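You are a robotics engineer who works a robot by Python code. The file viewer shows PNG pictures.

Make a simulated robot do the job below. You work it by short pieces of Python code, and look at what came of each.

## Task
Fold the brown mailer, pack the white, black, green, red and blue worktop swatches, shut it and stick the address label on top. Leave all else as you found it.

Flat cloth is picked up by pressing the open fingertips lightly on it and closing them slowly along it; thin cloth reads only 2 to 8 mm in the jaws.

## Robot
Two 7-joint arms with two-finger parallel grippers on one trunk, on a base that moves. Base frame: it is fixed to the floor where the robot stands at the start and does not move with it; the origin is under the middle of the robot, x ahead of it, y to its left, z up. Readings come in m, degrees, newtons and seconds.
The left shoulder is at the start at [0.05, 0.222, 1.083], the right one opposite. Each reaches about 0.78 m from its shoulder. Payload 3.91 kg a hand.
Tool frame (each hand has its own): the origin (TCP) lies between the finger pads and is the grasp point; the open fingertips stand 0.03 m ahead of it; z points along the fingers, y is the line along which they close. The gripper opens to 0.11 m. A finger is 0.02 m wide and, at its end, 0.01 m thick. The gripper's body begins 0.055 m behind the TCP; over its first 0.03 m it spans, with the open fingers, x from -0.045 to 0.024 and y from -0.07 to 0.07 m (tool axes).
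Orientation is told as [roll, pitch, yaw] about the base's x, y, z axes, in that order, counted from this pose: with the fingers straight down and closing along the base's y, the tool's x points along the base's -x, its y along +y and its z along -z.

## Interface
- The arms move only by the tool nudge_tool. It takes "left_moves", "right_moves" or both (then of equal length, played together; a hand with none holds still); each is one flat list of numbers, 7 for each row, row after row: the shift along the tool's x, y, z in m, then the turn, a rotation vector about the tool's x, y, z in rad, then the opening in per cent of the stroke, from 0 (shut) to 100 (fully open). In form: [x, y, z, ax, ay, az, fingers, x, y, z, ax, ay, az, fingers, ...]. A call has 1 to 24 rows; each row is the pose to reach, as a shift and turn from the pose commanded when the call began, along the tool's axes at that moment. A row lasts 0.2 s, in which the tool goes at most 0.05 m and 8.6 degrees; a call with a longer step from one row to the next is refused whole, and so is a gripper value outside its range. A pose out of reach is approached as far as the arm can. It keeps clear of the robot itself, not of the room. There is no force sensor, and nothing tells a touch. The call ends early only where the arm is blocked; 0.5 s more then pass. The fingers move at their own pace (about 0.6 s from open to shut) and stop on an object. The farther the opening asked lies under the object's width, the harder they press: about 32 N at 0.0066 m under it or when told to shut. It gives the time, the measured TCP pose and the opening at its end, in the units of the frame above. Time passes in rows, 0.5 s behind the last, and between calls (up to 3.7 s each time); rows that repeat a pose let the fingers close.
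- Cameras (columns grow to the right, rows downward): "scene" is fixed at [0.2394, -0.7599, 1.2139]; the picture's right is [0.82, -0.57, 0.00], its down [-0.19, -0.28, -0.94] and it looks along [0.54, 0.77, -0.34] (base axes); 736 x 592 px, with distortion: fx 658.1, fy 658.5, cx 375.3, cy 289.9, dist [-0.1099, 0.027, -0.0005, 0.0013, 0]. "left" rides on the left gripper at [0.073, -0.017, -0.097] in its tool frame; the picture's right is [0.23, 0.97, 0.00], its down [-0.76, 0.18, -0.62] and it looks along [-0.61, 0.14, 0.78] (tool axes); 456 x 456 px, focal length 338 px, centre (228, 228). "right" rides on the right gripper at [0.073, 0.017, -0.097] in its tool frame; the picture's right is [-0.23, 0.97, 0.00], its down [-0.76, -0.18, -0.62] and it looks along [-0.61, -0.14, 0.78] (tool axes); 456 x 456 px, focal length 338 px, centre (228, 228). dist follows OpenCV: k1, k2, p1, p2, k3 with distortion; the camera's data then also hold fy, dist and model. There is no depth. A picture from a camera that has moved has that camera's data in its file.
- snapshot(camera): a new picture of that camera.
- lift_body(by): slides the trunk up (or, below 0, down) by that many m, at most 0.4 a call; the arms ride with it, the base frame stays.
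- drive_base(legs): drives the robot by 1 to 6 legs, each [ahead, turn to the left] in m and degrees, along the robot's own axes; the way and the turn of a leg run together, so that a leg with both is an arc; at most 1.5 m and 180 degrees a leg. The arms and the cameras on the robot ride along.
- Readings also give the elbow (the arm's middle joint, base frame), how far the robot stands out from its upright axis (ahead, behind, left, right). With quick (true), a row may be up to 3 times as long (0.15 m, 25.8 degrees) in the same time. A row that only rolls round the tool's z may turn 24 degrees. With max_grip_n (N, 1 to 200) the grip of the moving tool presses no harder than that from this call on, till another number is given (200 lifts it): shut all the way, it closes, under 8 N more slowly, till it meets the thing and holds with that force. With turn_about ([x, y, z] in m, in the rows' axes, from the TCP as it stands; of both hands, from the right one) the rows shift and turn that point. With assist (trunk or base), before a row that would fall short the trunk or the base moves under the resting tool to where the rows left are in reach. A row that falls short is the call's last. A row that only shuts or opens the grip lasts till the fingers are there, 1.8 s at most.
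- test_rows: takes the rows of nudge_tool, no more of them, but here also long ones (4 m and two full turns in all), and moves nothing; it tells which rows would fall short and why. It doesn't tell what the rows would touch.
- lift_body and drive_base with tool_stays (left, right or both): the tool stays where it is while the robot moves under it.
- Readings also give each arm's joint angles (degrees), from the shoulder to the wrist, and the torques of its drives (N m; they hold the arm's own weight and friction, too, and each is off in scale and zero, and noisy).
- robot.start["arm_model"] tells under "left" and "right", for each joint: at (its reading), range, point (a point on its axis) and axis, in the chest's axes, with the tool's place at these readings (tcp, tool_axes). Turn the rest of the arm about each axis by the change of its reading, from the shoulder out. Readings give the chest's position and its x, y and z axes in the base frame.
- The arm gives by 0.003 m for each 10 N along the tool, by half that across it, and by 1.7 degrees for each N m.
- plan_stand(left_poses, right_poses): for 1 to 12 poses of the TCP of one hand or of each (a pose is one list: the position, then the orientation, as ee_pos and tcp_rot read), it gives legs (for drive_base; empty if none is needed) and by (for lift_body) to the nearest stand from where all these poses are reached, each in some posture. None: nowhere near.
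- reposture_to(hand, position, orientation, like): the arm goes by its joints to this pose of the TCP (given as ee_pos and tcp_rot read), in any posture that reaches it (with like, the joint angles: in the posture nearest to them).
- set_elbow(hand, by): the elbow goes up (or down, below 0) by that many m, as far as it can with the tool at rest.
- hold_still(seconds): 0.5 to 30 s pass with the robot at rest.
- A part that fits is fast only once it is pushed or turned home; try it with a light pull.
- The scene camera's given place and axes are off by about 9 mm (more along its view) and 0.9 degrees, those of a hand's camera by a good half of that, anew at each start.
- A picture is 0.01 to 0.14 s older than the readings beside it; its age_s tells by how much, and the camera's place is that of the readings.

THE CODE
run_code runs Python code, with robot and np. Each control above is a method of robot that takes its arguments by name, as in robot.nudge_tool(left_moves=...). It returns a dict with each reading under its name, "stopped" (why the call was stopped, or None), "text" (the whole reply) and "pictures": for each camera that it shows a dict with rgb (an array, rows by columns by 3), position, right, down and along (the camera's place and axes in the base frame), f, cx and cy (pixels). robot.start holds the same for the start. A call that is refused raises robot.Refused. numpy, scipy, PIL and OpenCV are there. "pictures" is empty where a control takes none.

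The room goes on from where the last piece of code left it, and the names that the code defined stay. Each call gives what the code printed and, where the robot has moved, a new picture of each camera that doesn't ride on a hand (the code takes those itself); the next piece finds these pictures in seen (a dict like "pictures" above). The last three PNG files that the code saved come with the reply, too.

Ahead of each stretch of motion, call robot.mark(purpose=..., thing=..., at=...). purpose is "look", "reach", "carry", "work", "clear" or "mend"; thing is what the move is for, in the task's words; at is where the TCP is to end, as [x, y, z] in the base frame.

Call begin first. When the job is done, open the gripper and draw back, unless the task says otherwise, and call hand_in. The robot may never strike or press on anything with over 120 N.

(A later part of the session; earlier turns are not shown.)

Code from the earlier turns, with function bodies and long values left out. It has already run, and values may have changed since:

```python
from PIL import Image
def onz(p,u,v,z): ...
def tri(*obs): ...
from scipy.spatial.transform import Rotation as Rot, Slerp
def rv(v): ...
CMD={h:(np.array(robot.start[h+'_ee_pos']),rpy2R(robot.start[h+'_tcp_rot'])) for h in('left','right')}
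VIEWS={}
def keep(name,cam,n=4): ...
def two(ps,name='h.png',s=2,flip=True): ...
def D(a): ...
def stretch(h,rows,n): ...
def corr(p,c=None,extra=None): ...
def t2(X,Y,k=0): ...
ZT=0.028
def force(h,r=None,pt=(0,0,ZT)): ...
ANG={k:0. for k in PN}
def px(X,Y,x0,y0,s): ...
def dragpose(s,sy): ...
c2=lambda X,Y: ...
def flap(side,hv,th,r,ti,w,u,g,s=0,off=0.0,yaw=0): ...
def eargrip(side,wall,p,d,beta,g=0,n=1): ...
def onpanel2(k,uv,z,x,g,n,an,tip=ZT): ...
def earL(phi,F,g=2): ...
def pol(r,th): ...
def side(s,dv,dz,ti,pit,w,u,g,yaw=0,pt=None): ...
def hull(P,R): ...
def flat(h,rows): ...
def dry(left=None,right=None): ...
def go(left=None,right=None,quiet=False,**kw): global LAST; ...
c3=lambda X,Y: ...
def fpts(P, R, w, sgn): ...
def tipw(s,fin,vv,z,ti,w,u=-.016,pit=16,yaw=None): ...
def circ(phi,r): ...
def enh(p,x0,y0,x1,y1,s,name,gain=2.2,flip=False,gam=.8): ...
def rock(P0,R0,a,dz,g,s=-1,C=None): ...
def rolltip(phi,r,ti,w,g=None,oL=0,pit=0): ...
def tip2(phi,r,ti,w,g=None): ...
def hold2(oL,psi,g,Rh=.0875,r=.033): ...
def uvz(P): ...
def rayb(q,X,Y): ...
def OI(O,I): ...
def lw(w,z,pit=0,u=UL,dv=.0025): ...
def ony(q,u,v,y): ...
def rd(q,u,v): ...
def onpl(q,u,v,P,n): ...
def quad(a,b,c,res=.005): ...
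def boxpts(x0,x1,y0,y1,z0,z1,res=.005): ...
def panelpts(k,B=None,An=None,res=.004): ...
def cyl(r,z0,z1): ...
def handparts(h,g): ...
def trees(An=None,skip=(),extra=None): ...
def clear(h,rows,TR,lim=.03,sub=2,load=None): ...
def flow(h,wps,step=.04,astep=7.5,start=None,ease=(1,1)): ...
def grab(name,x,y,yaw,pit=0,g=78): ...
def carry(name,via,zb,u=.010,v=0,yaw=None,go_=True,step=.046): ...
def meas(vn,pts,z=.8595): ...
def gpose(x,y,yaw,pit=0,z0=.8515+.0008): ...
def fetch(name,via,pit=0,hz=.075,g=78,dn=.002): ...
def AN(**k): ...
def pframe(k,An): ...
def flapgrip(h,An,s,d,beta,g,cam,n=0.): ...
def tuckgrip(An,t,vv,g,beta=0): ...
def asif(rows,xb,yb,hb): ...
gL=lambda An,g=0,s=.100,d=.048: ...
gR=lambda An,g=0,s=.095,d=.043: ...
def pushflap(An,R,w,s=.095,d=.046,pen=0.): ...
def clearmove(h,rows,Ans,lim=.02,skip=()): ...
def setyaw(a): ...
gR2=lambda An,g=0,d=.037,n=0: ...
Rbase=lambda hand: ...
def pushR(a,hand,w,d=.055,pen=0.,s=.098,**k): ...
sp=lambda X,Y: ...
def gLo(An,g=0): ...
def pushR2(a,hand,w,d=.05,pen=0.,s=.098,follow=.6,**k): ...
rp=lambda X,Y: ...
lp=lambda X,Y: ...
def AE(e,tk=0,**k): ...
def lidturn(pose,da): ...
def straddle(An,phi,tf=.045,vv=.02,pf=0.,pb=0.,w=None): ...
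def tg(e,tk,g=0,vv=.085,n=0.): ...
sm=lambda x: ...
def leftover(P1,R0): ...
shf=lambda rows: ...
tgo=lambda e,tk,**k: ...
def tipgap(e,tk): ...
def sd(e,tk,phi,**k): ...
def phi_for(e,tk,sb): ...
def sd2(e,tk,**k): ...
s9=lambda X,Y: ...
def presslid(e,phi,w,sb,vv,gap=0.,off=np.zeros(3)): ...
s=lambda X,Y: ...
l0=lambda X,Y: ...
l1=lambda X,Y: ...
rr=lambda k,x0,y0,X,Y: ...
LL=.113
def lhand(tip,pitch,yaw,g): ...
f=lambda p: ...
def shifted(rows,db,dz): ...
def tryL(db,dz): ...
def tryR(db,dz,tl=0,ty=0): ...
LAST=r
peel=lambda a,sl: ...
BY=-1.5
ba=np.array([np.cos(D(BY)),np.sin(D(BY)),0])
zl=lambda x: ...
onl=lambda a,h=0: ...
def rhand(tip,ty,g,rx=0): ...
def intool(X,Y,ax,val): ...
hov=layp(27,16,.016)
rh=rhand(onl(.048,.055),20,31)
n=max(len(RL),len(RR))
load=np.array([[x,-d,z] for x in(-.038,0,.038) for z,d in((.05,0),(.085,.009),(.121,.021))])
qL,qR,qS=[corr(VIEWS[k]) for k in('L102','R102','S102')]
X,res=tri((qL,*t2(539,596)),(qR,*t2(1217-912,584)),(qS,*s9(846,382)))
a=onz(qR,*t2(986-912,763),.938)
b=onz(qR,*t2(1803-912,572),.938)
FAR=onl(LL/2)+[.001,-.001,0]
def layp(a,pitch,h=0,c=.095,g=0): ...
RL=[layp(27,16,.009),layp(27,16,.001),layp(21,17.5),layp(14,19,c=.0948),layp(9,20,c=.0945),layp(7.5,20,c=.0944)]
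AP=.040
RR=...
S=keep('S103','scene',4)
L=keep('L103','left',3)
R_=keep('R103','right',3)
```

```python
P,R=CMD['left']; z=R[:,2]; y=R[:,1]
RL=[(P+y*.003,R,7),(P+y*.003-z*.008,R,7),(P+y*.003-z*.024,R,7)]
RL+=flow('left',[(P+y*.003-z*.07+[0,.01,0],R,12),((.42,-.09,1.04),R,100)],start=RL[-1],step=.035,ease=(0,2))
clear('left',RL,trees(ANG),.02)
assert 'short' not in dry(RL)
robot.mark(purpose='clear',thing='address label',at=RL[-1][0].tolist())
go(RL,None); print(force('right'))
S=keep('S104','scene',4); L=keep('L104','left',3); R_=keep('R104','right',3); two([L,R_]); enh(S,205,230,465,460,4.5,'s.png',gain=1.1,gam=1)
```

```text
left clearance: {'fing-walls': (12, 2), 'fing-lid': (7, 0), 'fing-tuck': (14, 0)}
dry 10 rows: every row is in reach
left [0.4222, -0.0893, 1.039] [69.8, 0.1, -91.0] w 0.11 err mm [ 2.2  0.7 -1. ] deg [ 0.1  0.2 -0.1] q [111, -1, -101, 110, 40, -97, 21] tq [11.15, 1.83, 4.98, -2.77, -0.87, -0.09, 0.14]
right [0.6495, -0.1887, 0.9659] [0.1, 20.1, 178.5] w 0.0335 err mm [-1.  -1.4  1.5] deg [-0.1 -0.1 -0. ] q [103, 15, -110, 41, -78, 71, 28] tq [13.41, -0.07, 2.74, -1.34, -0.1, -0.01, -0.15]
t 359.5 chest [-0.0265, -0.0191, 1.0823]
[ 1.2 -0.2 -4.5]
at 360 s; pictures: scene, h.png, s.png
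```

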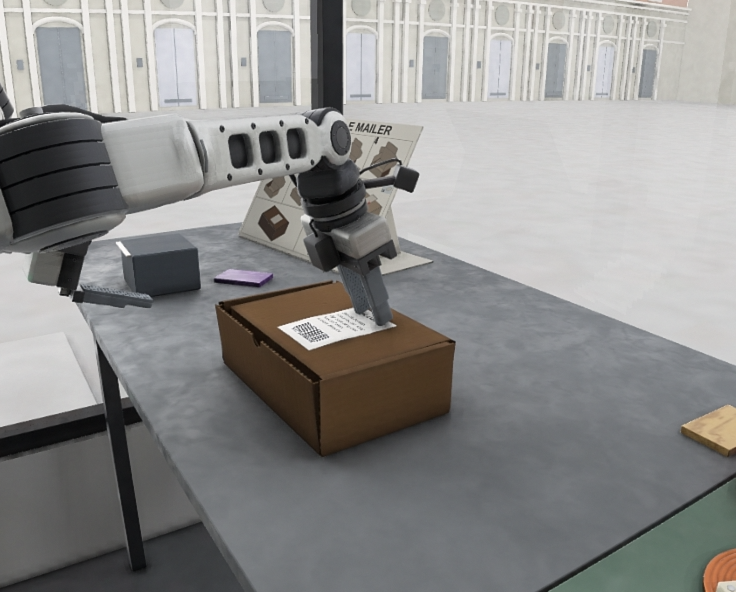

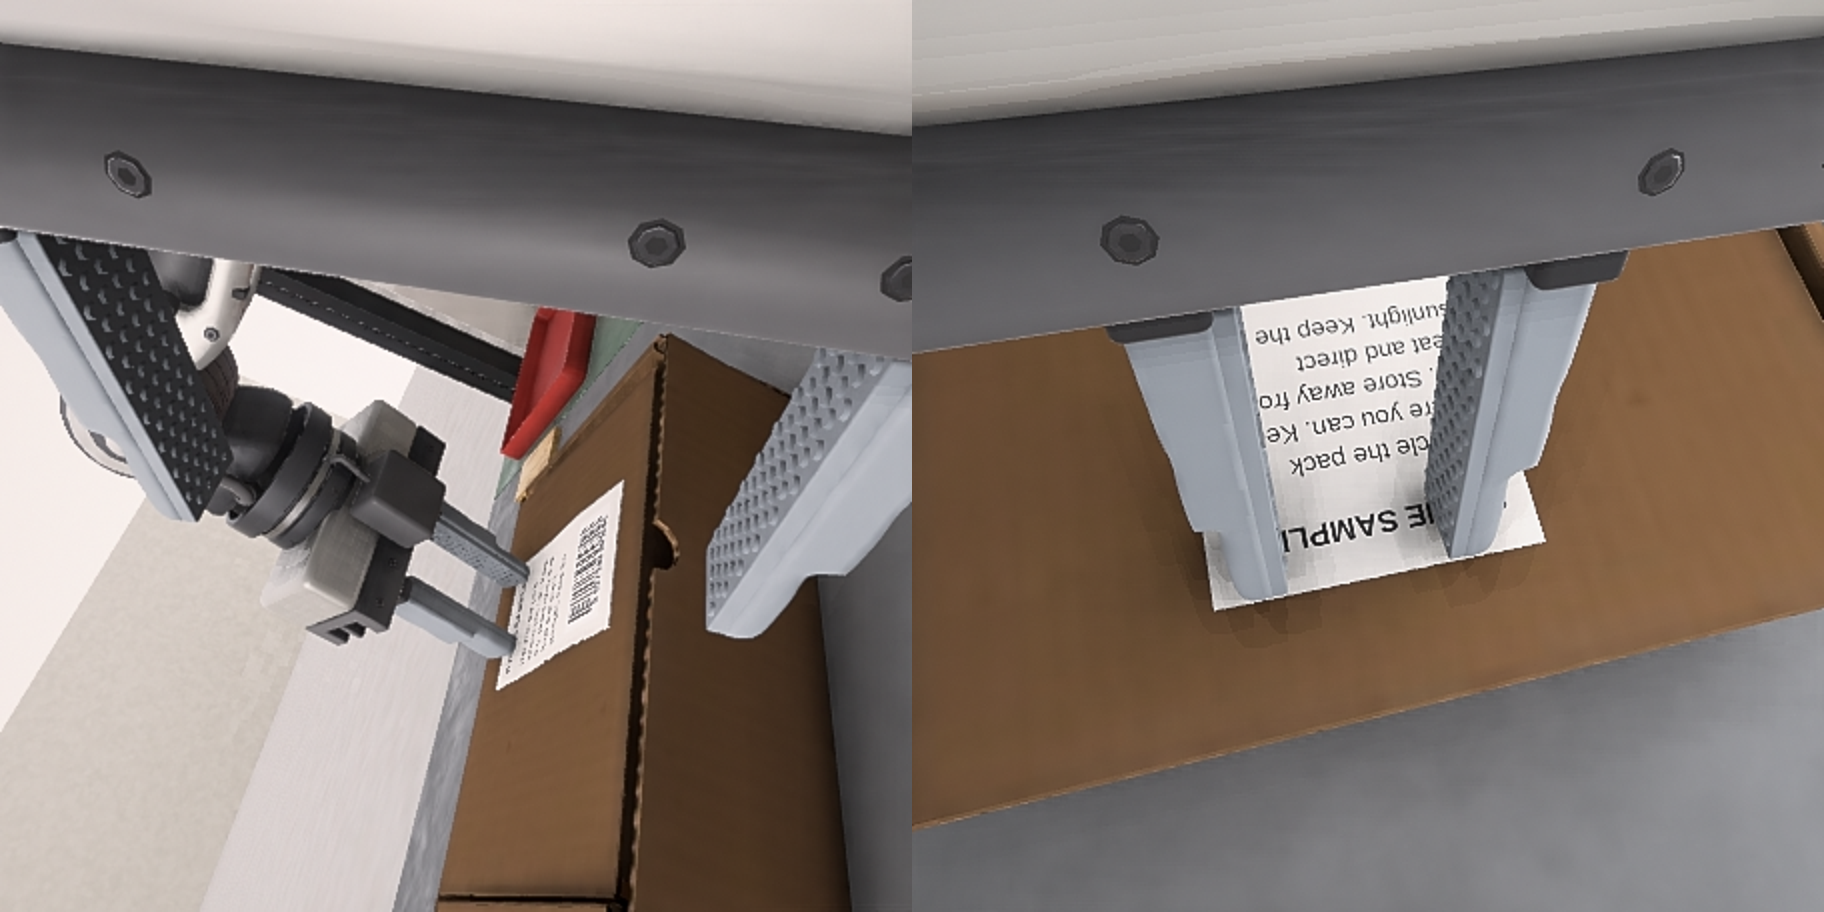

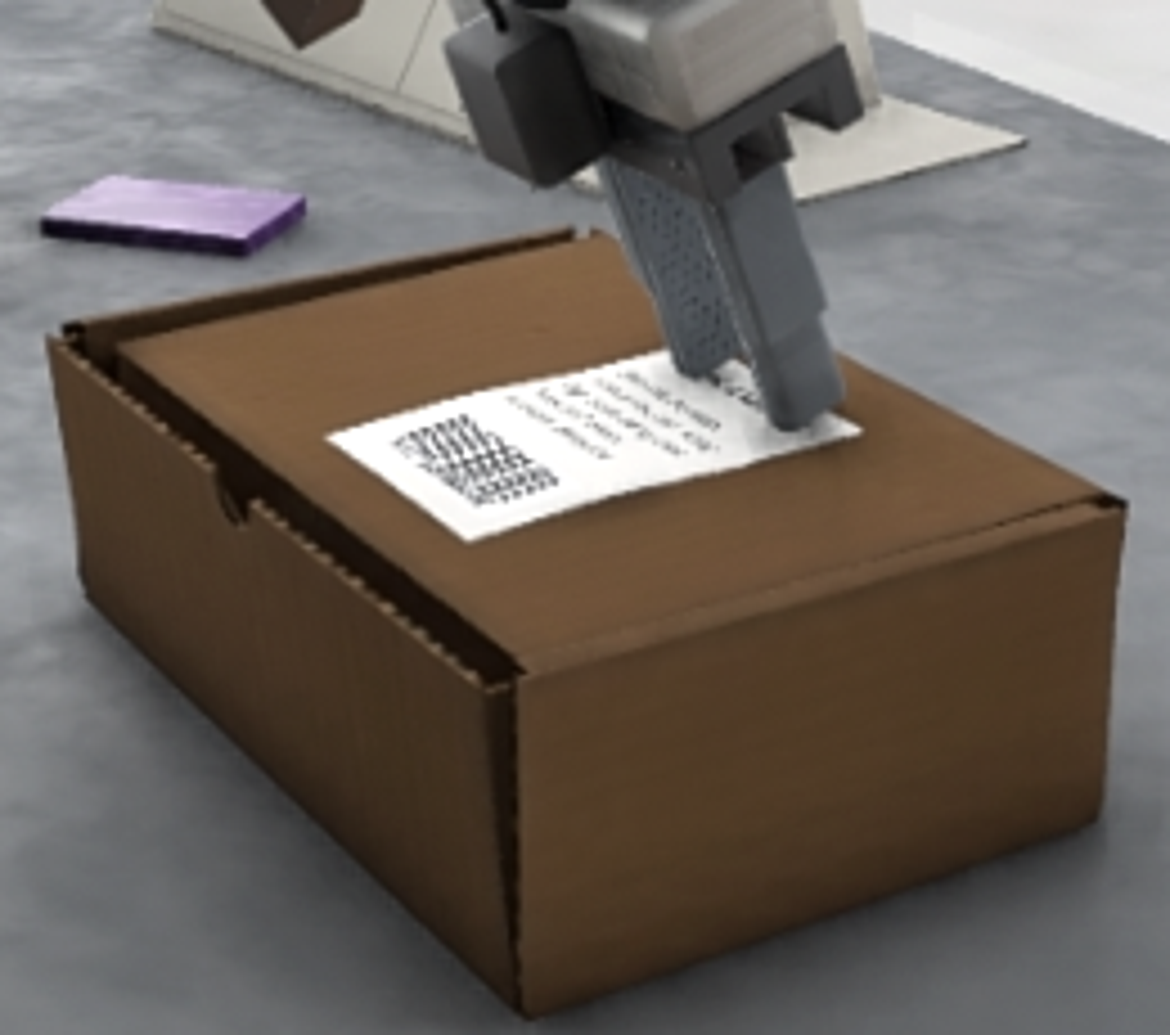

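```python
rp_=lambda a,h:rhand(onl(a,h),20,31)
RR=[rp_(.040,-.0036),rp_(.040,-.0036),rp_(.038,-.0012),rp_(.031,-.001),rp_(.023,-.001)]
assert 'short' not in dry(None,RR)
robot.mark(purpose='work',thing='address label',at=RR[-1][0].tolist())
go(None,RR); print(force('right'))
S=keep('S105','scene',4); R_=keep('R105','right',3); two([VIEWS['R104'],R_]); enh(S,205,230,465,460,4.5,'s.png',gain=1.1,gam=1)
```

```text
dry 5 rows: every row is in reach
left [0.4219, -0.0896, 1.0387] [69.8, 0.1, -91.0] w 0.11 err mm [ 1.9  0.4 -1.3] deg [ 0.1  0.2 -0.1] q [111, -1, -101, 110, 40, -97, 21] tq [11.72, 1.37, 5.17, -2.29, -0.76, -0.21, 0.18]
right [0.6343, -0.1882, 0.966] [-0.1, 20.4, 178.6] w 0.0335 err mm [ 0.8 -1.3  1.5] deg [ 0.1 -0.4  0.1] q [105, 19, -111, 51, -80, 70, 34] tq [13.24, -0.71, 3.47, -0.53, 0.4, 0.51, -0.18]
t 360.9 chest [-0.0262, -0.0192, 1.0823]
[-2.8  0.7 -3.4]
at 361 s; pictures: scene, h.png, s.png
```

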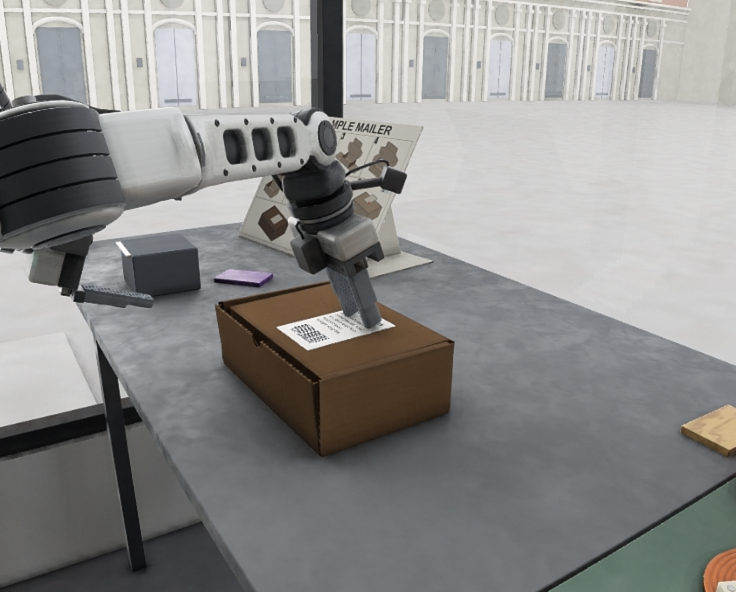

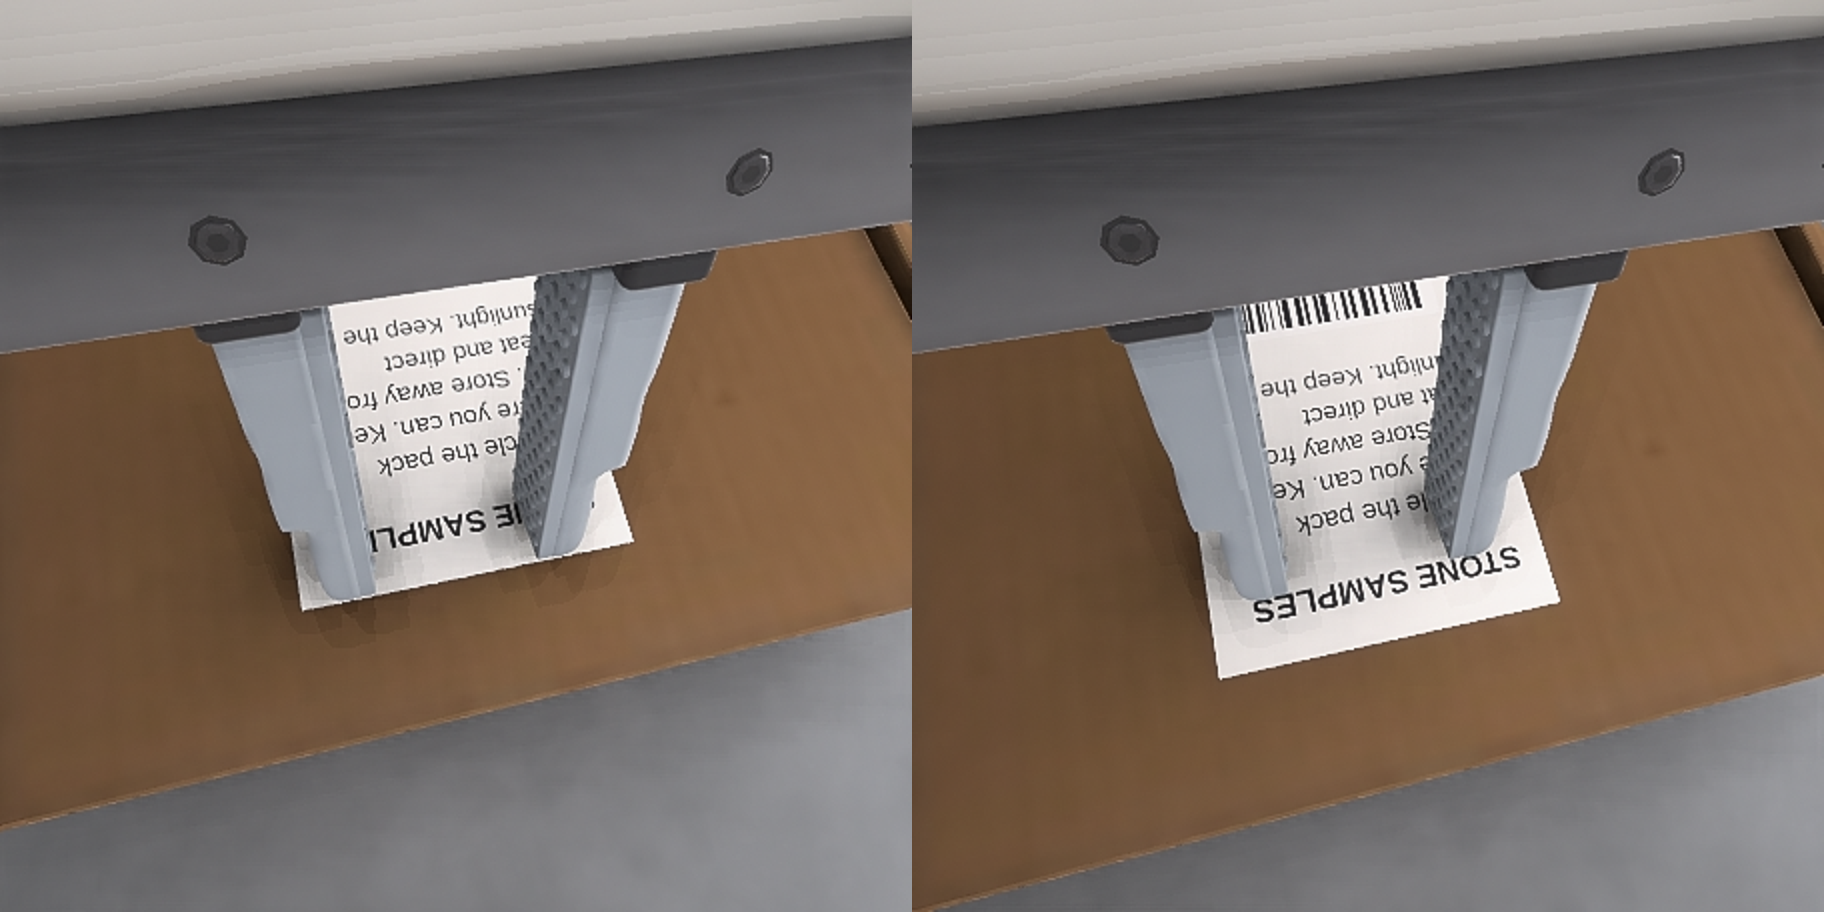

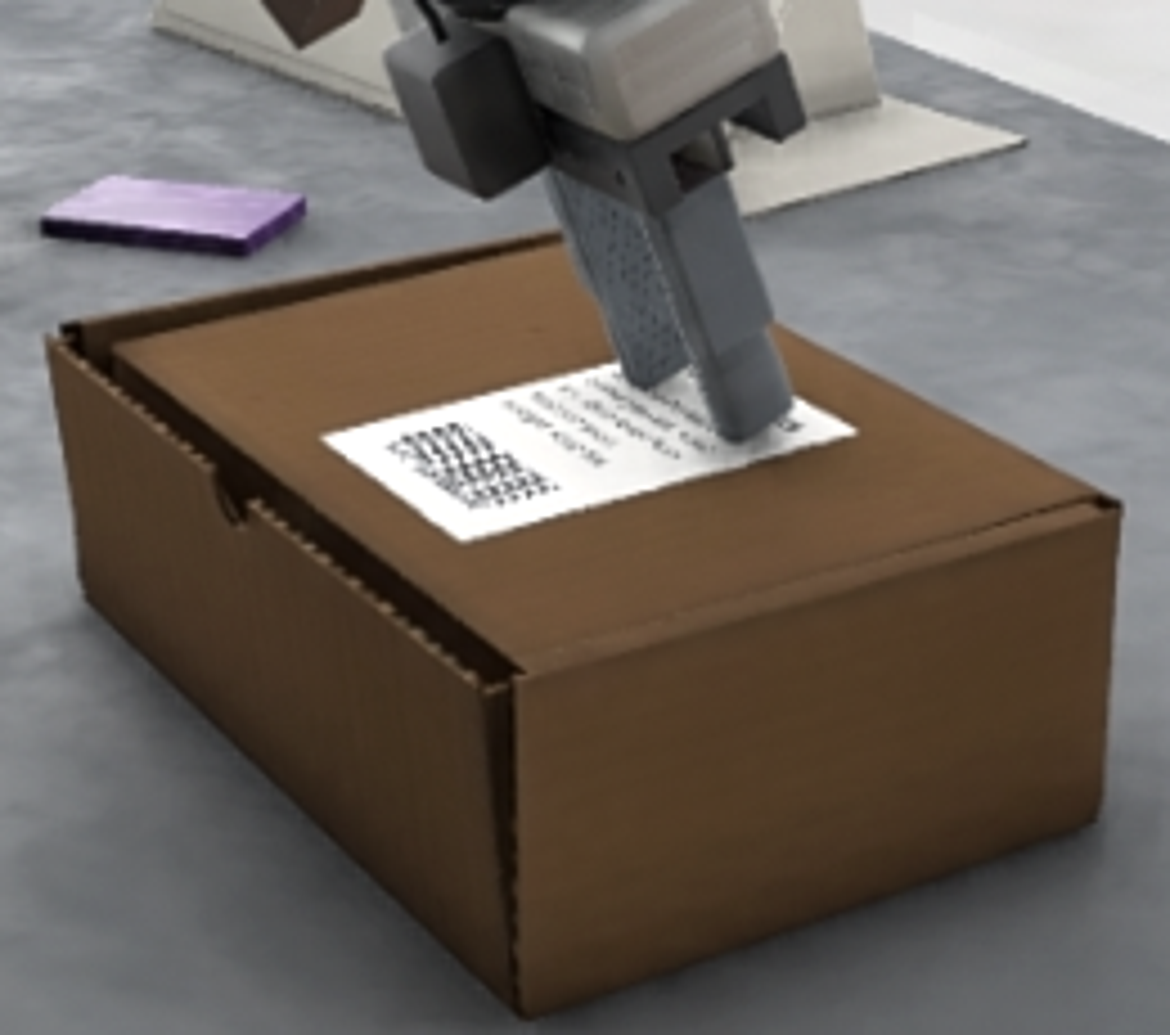

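```python
RR=[rp_(.012,-.0012),rp_(.002,-.0016),rp_(0,-.0036),rp_(0,-.0036)]
RR2=[rp_(-.003,-.0014),rp_(-.014,-.0012),rp_(-.026,-.0012),rp_(-.037,-.0016),rp_(-.040,-.0036),rp_(-.040,-.0036)]
assert 'short' not in dry(None,RR+RR2)
robot.mark(purpose='work',thing='address label',at=RR2[-1][0].tolist())
go(None,RR,quiet=True); print(force('right'),(np.array(LAST['right_ee_pos'])-CMD['right'][0]).round(4))
go(None,RR2); print(force('right'))
S=keep('S106','scene',4); R_=keep('R106','right',3); L=keep('L106','left',3); two([L,R_]); enh(S,205,230,465,460,4.5,'s.png',gain=1.1,gam=1)
```

```text
dry 10 rows: every row is in reach
[-4.2  0.4 -7.8] [ 0.0006 -0.0002  0.0048]
left [0.4218, -0.0894, 1.0389] [69.8, 0.1, -91.0] w 0.11 err mm [ 1.8  0.6 -1.1] deg [ 0.1  0.2 -0.1] q [111, -1, -101, 110, 40, -97, 21] tq [11.16, 1.12, 5.02, -2.35, -0.82, -0.24, 0.18]
right [0.5716, -0.1853, 0.9657] [0.1, 20.9, 178.5] w 0.0334 err mm [ 1.  -0.1  6.5] deg [-0.1 -0.9 -0. ] q [113, 30, -115, 77, -83, 67, 49] tq [8.23, -1.71, 2.44, 0.69, 1.14, 1.05, -0.15]
t 363.3 chest [-0.0276, -0.0189, 1.0812]
[-5.4  0.6 -8.9]
at 363 s; pictures: scene, h.png, s.png
```

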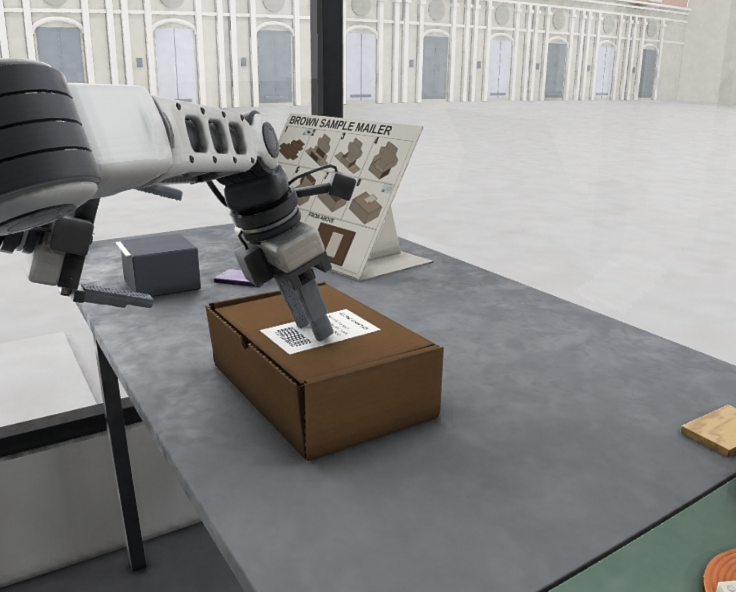

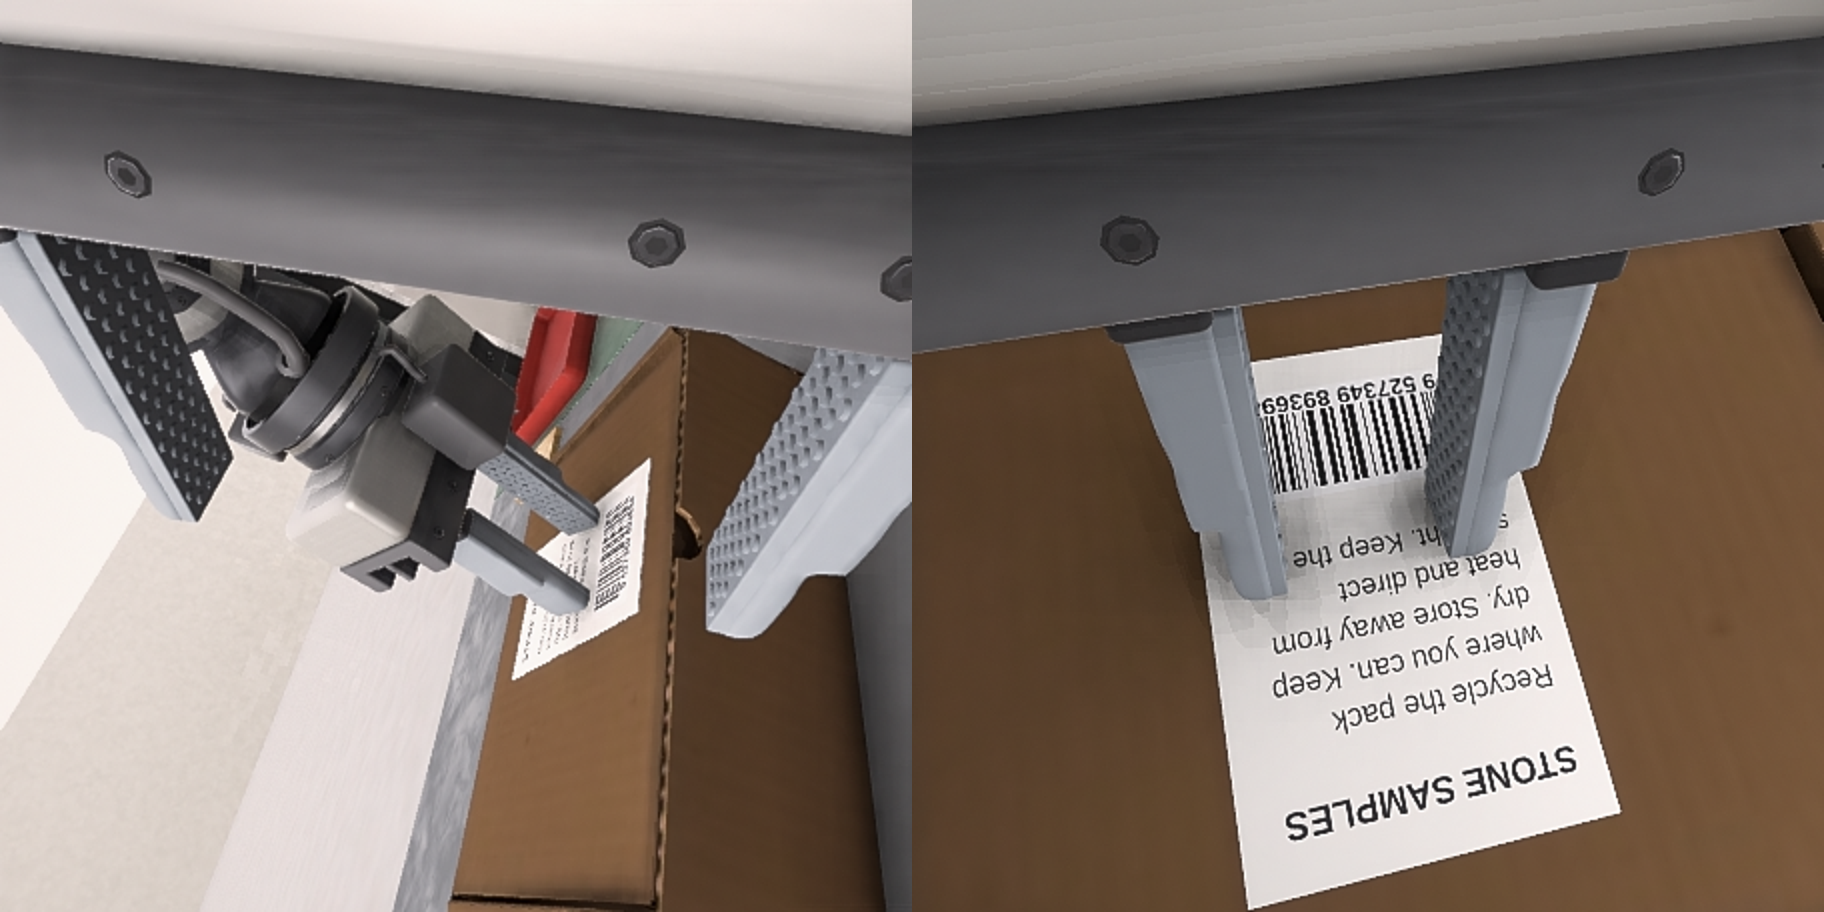

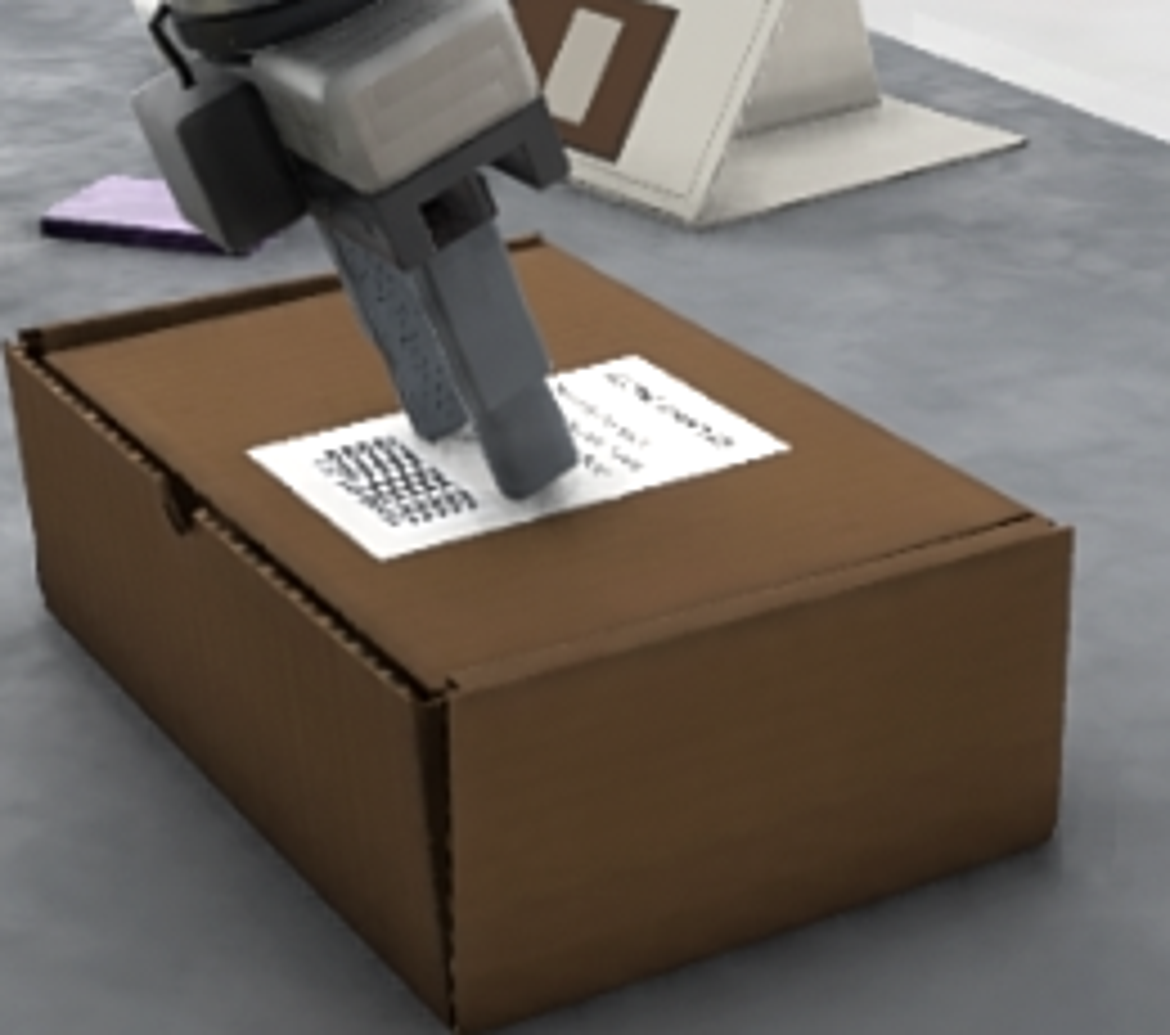

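```python
tp=lambda x,z:rhand((x,-.1850,z),20,31)
RR=[tp(.571,.938),tp(.566,.943),tp(.556,.942),tp(.553,.936),tp(.553,.9295),tp(.553,.9295)]
assert 'short' not in dry(None,RR)
robot.mark(purpose='work',thing='address label',at=RR[-1][0].tolist())
go(None,RR); print(force('right'))
S=keep('S107','scene',4); R_=keep('R107','right',3); L=keep('L107','left',3); two([L,R_]); enh(S,195,230,455,465,4.5,'s.png',gain=1.1,gam=1)
```

```text
dry 6 rows: every row is in reach
left [0.4214, -0.0888, 1.0388] [69.8, 0.1, -91.0] w 0.11 err mm [ 1.4  1.2 -1.2] deg [ 0.1  0.2 -0.1] q [111, -1, -101, 110, 40, -97, 21] tq [11.1, 0.82, 4.95, -2.43, -0.83, -0.27, 0.22]
right [0.5528, -0.1849, 0.9653] [0.0, 20.6, 178.7] w 0.0334 err mm [0.3 0.1 6.2] deg [-0.  -0.6  0.2] q [114, 32, -115, 83, -84, 68, 52] tq [9.12, -0.72, 2.83, -0.34, 0.31, 0.4, -0.12]
t 364.6 chest [-0.028, -0.0188, 1.0813]
[-0.7 -0.2 -8. ]
at 365 s; pictures: scene, h.png, s.png
```

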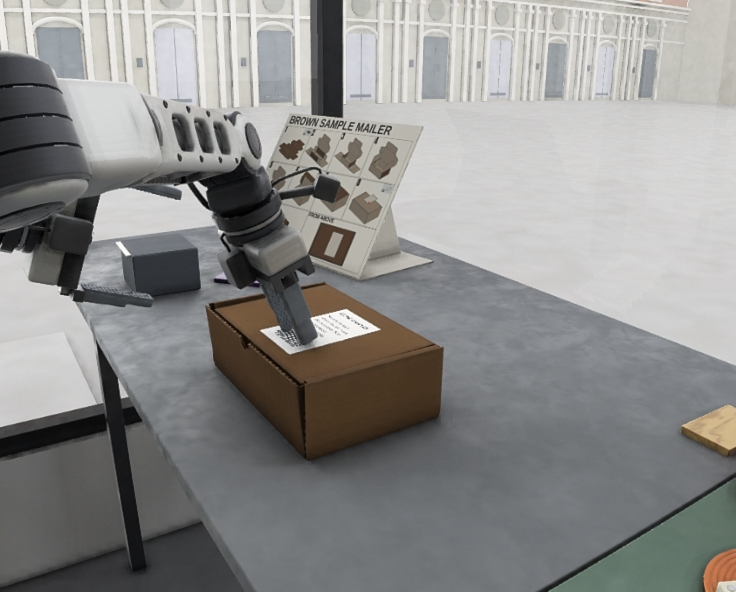

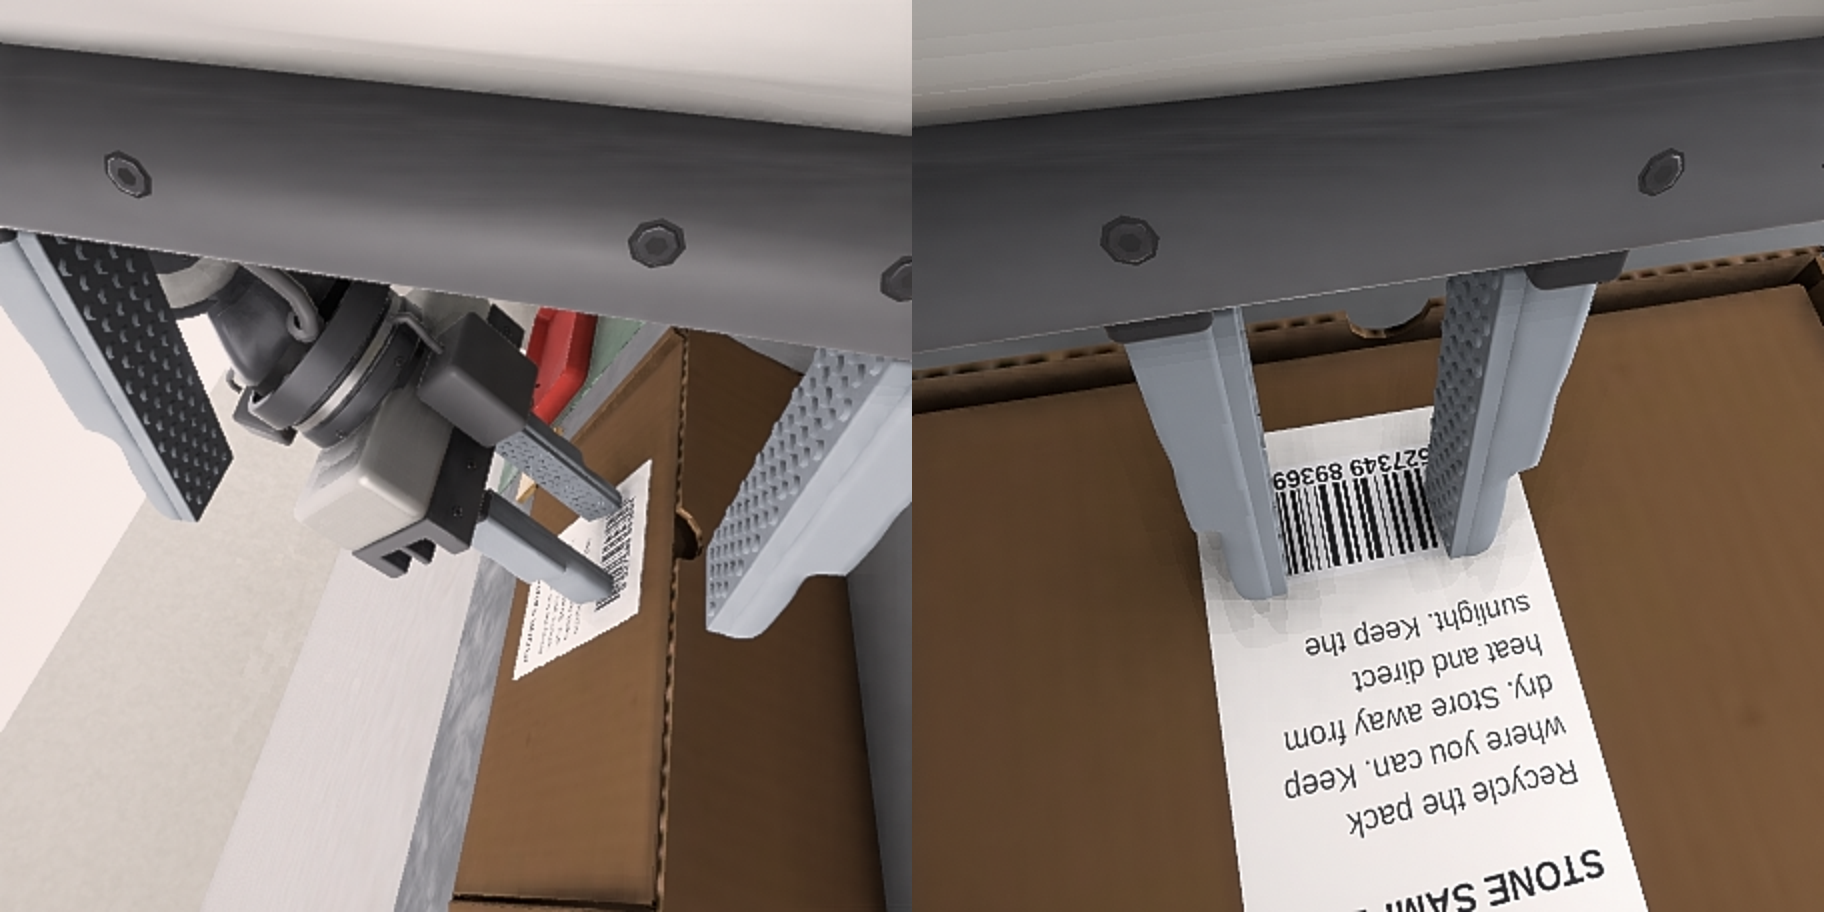

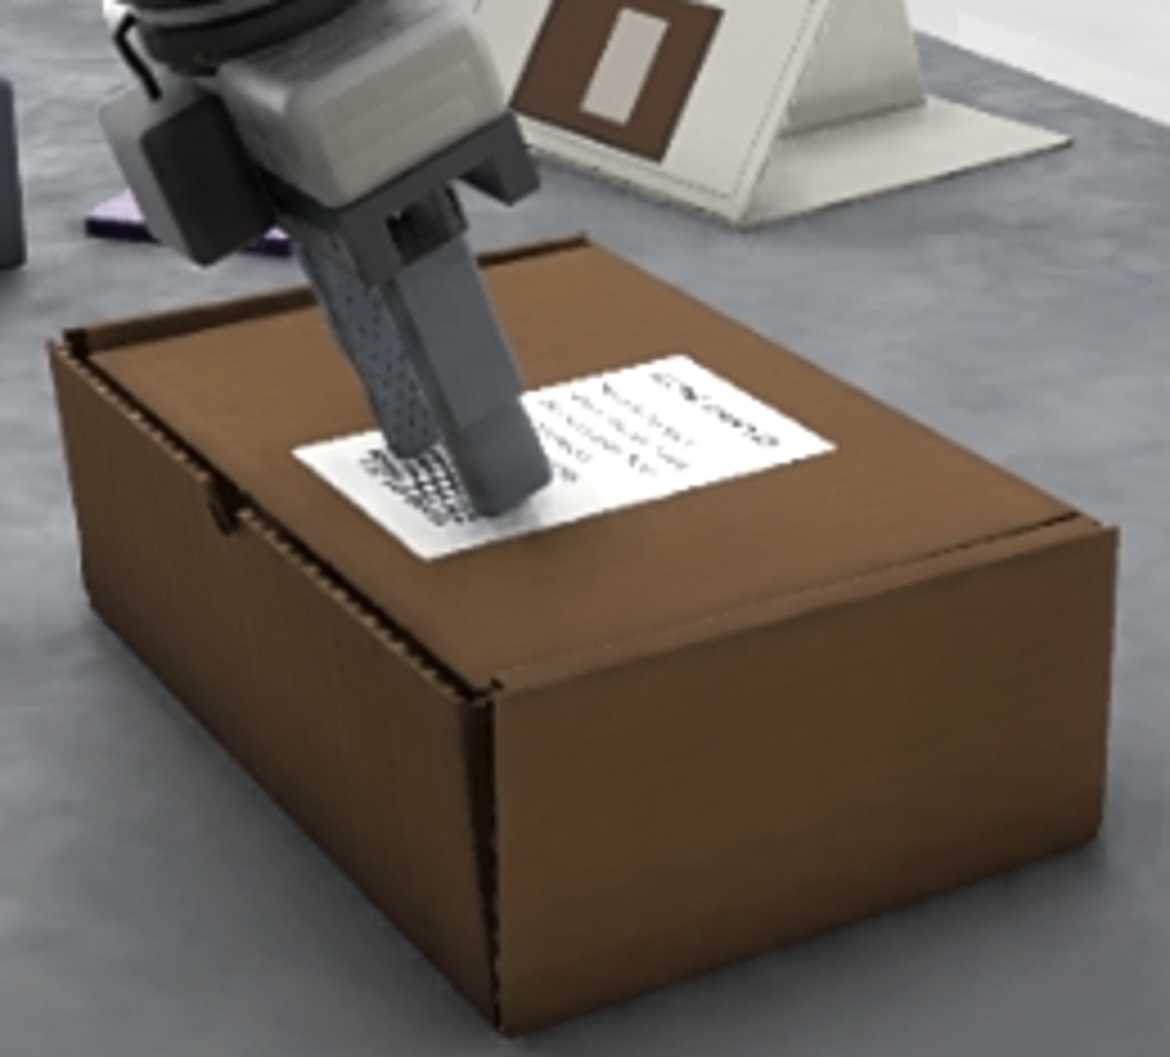

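```python
P,R=CMD['right']
RR=flow('right',[(P+[0,0,.03],R,31),((.535,-.225,1.10),R,100)],step=.04,ease=(1,2))
assert 'short' not in dry(None,RR)
robot.mark(purpose='clear',thing='brown mailer',at=RR[-1][0].tolist())
go(None,RR)
S=keep('S108','scene',6); R_=keep('R108','right',3); L=keep('L108','left',3); two([L,R_]); enh(S,195,230,455,465,4.5,'s.png',gain=1.3,gam=1)
W=Image.new('RGB',(1472,592)); W.paste(Image.fromarray(VIEWS['S0']['rgb']),(0,0)); W.paste(Image.fromarray(S['rgb']),(736,0)); W.save('cmp.png')
```

```text
dry 6 rows: every row is in reach
left [0.4216, -0.0887, 1.039] [69.8, 0.1, -91.0] w 0.11 err mm [ 1.6  1.3 -1. ] deg [ 0.1  0.2 -0.1] q [111, -1, -101, 110, 40, -97, 21] tq [11.29, 1.03, 5.02, -2.43, -0.77, -0.22, 0.21]
right [0.5345, -0.225, 1.0975] [0.0, 19.9, 178.5] w 0.1101 err mm [-0.5  0.  -2.5] deg [ 0.   0.1 -0. ] q [126, 35, -110, 77, -76, 83, 41] tq [12.2, -2.83, 5.29, -2.33, -0.18, -0.1, -0.05]
t 366.8 chest [-0.0263, -0.0188, 1.0823]
at 367 s; pictures: scene, h.png, s.png, cmp.png
```

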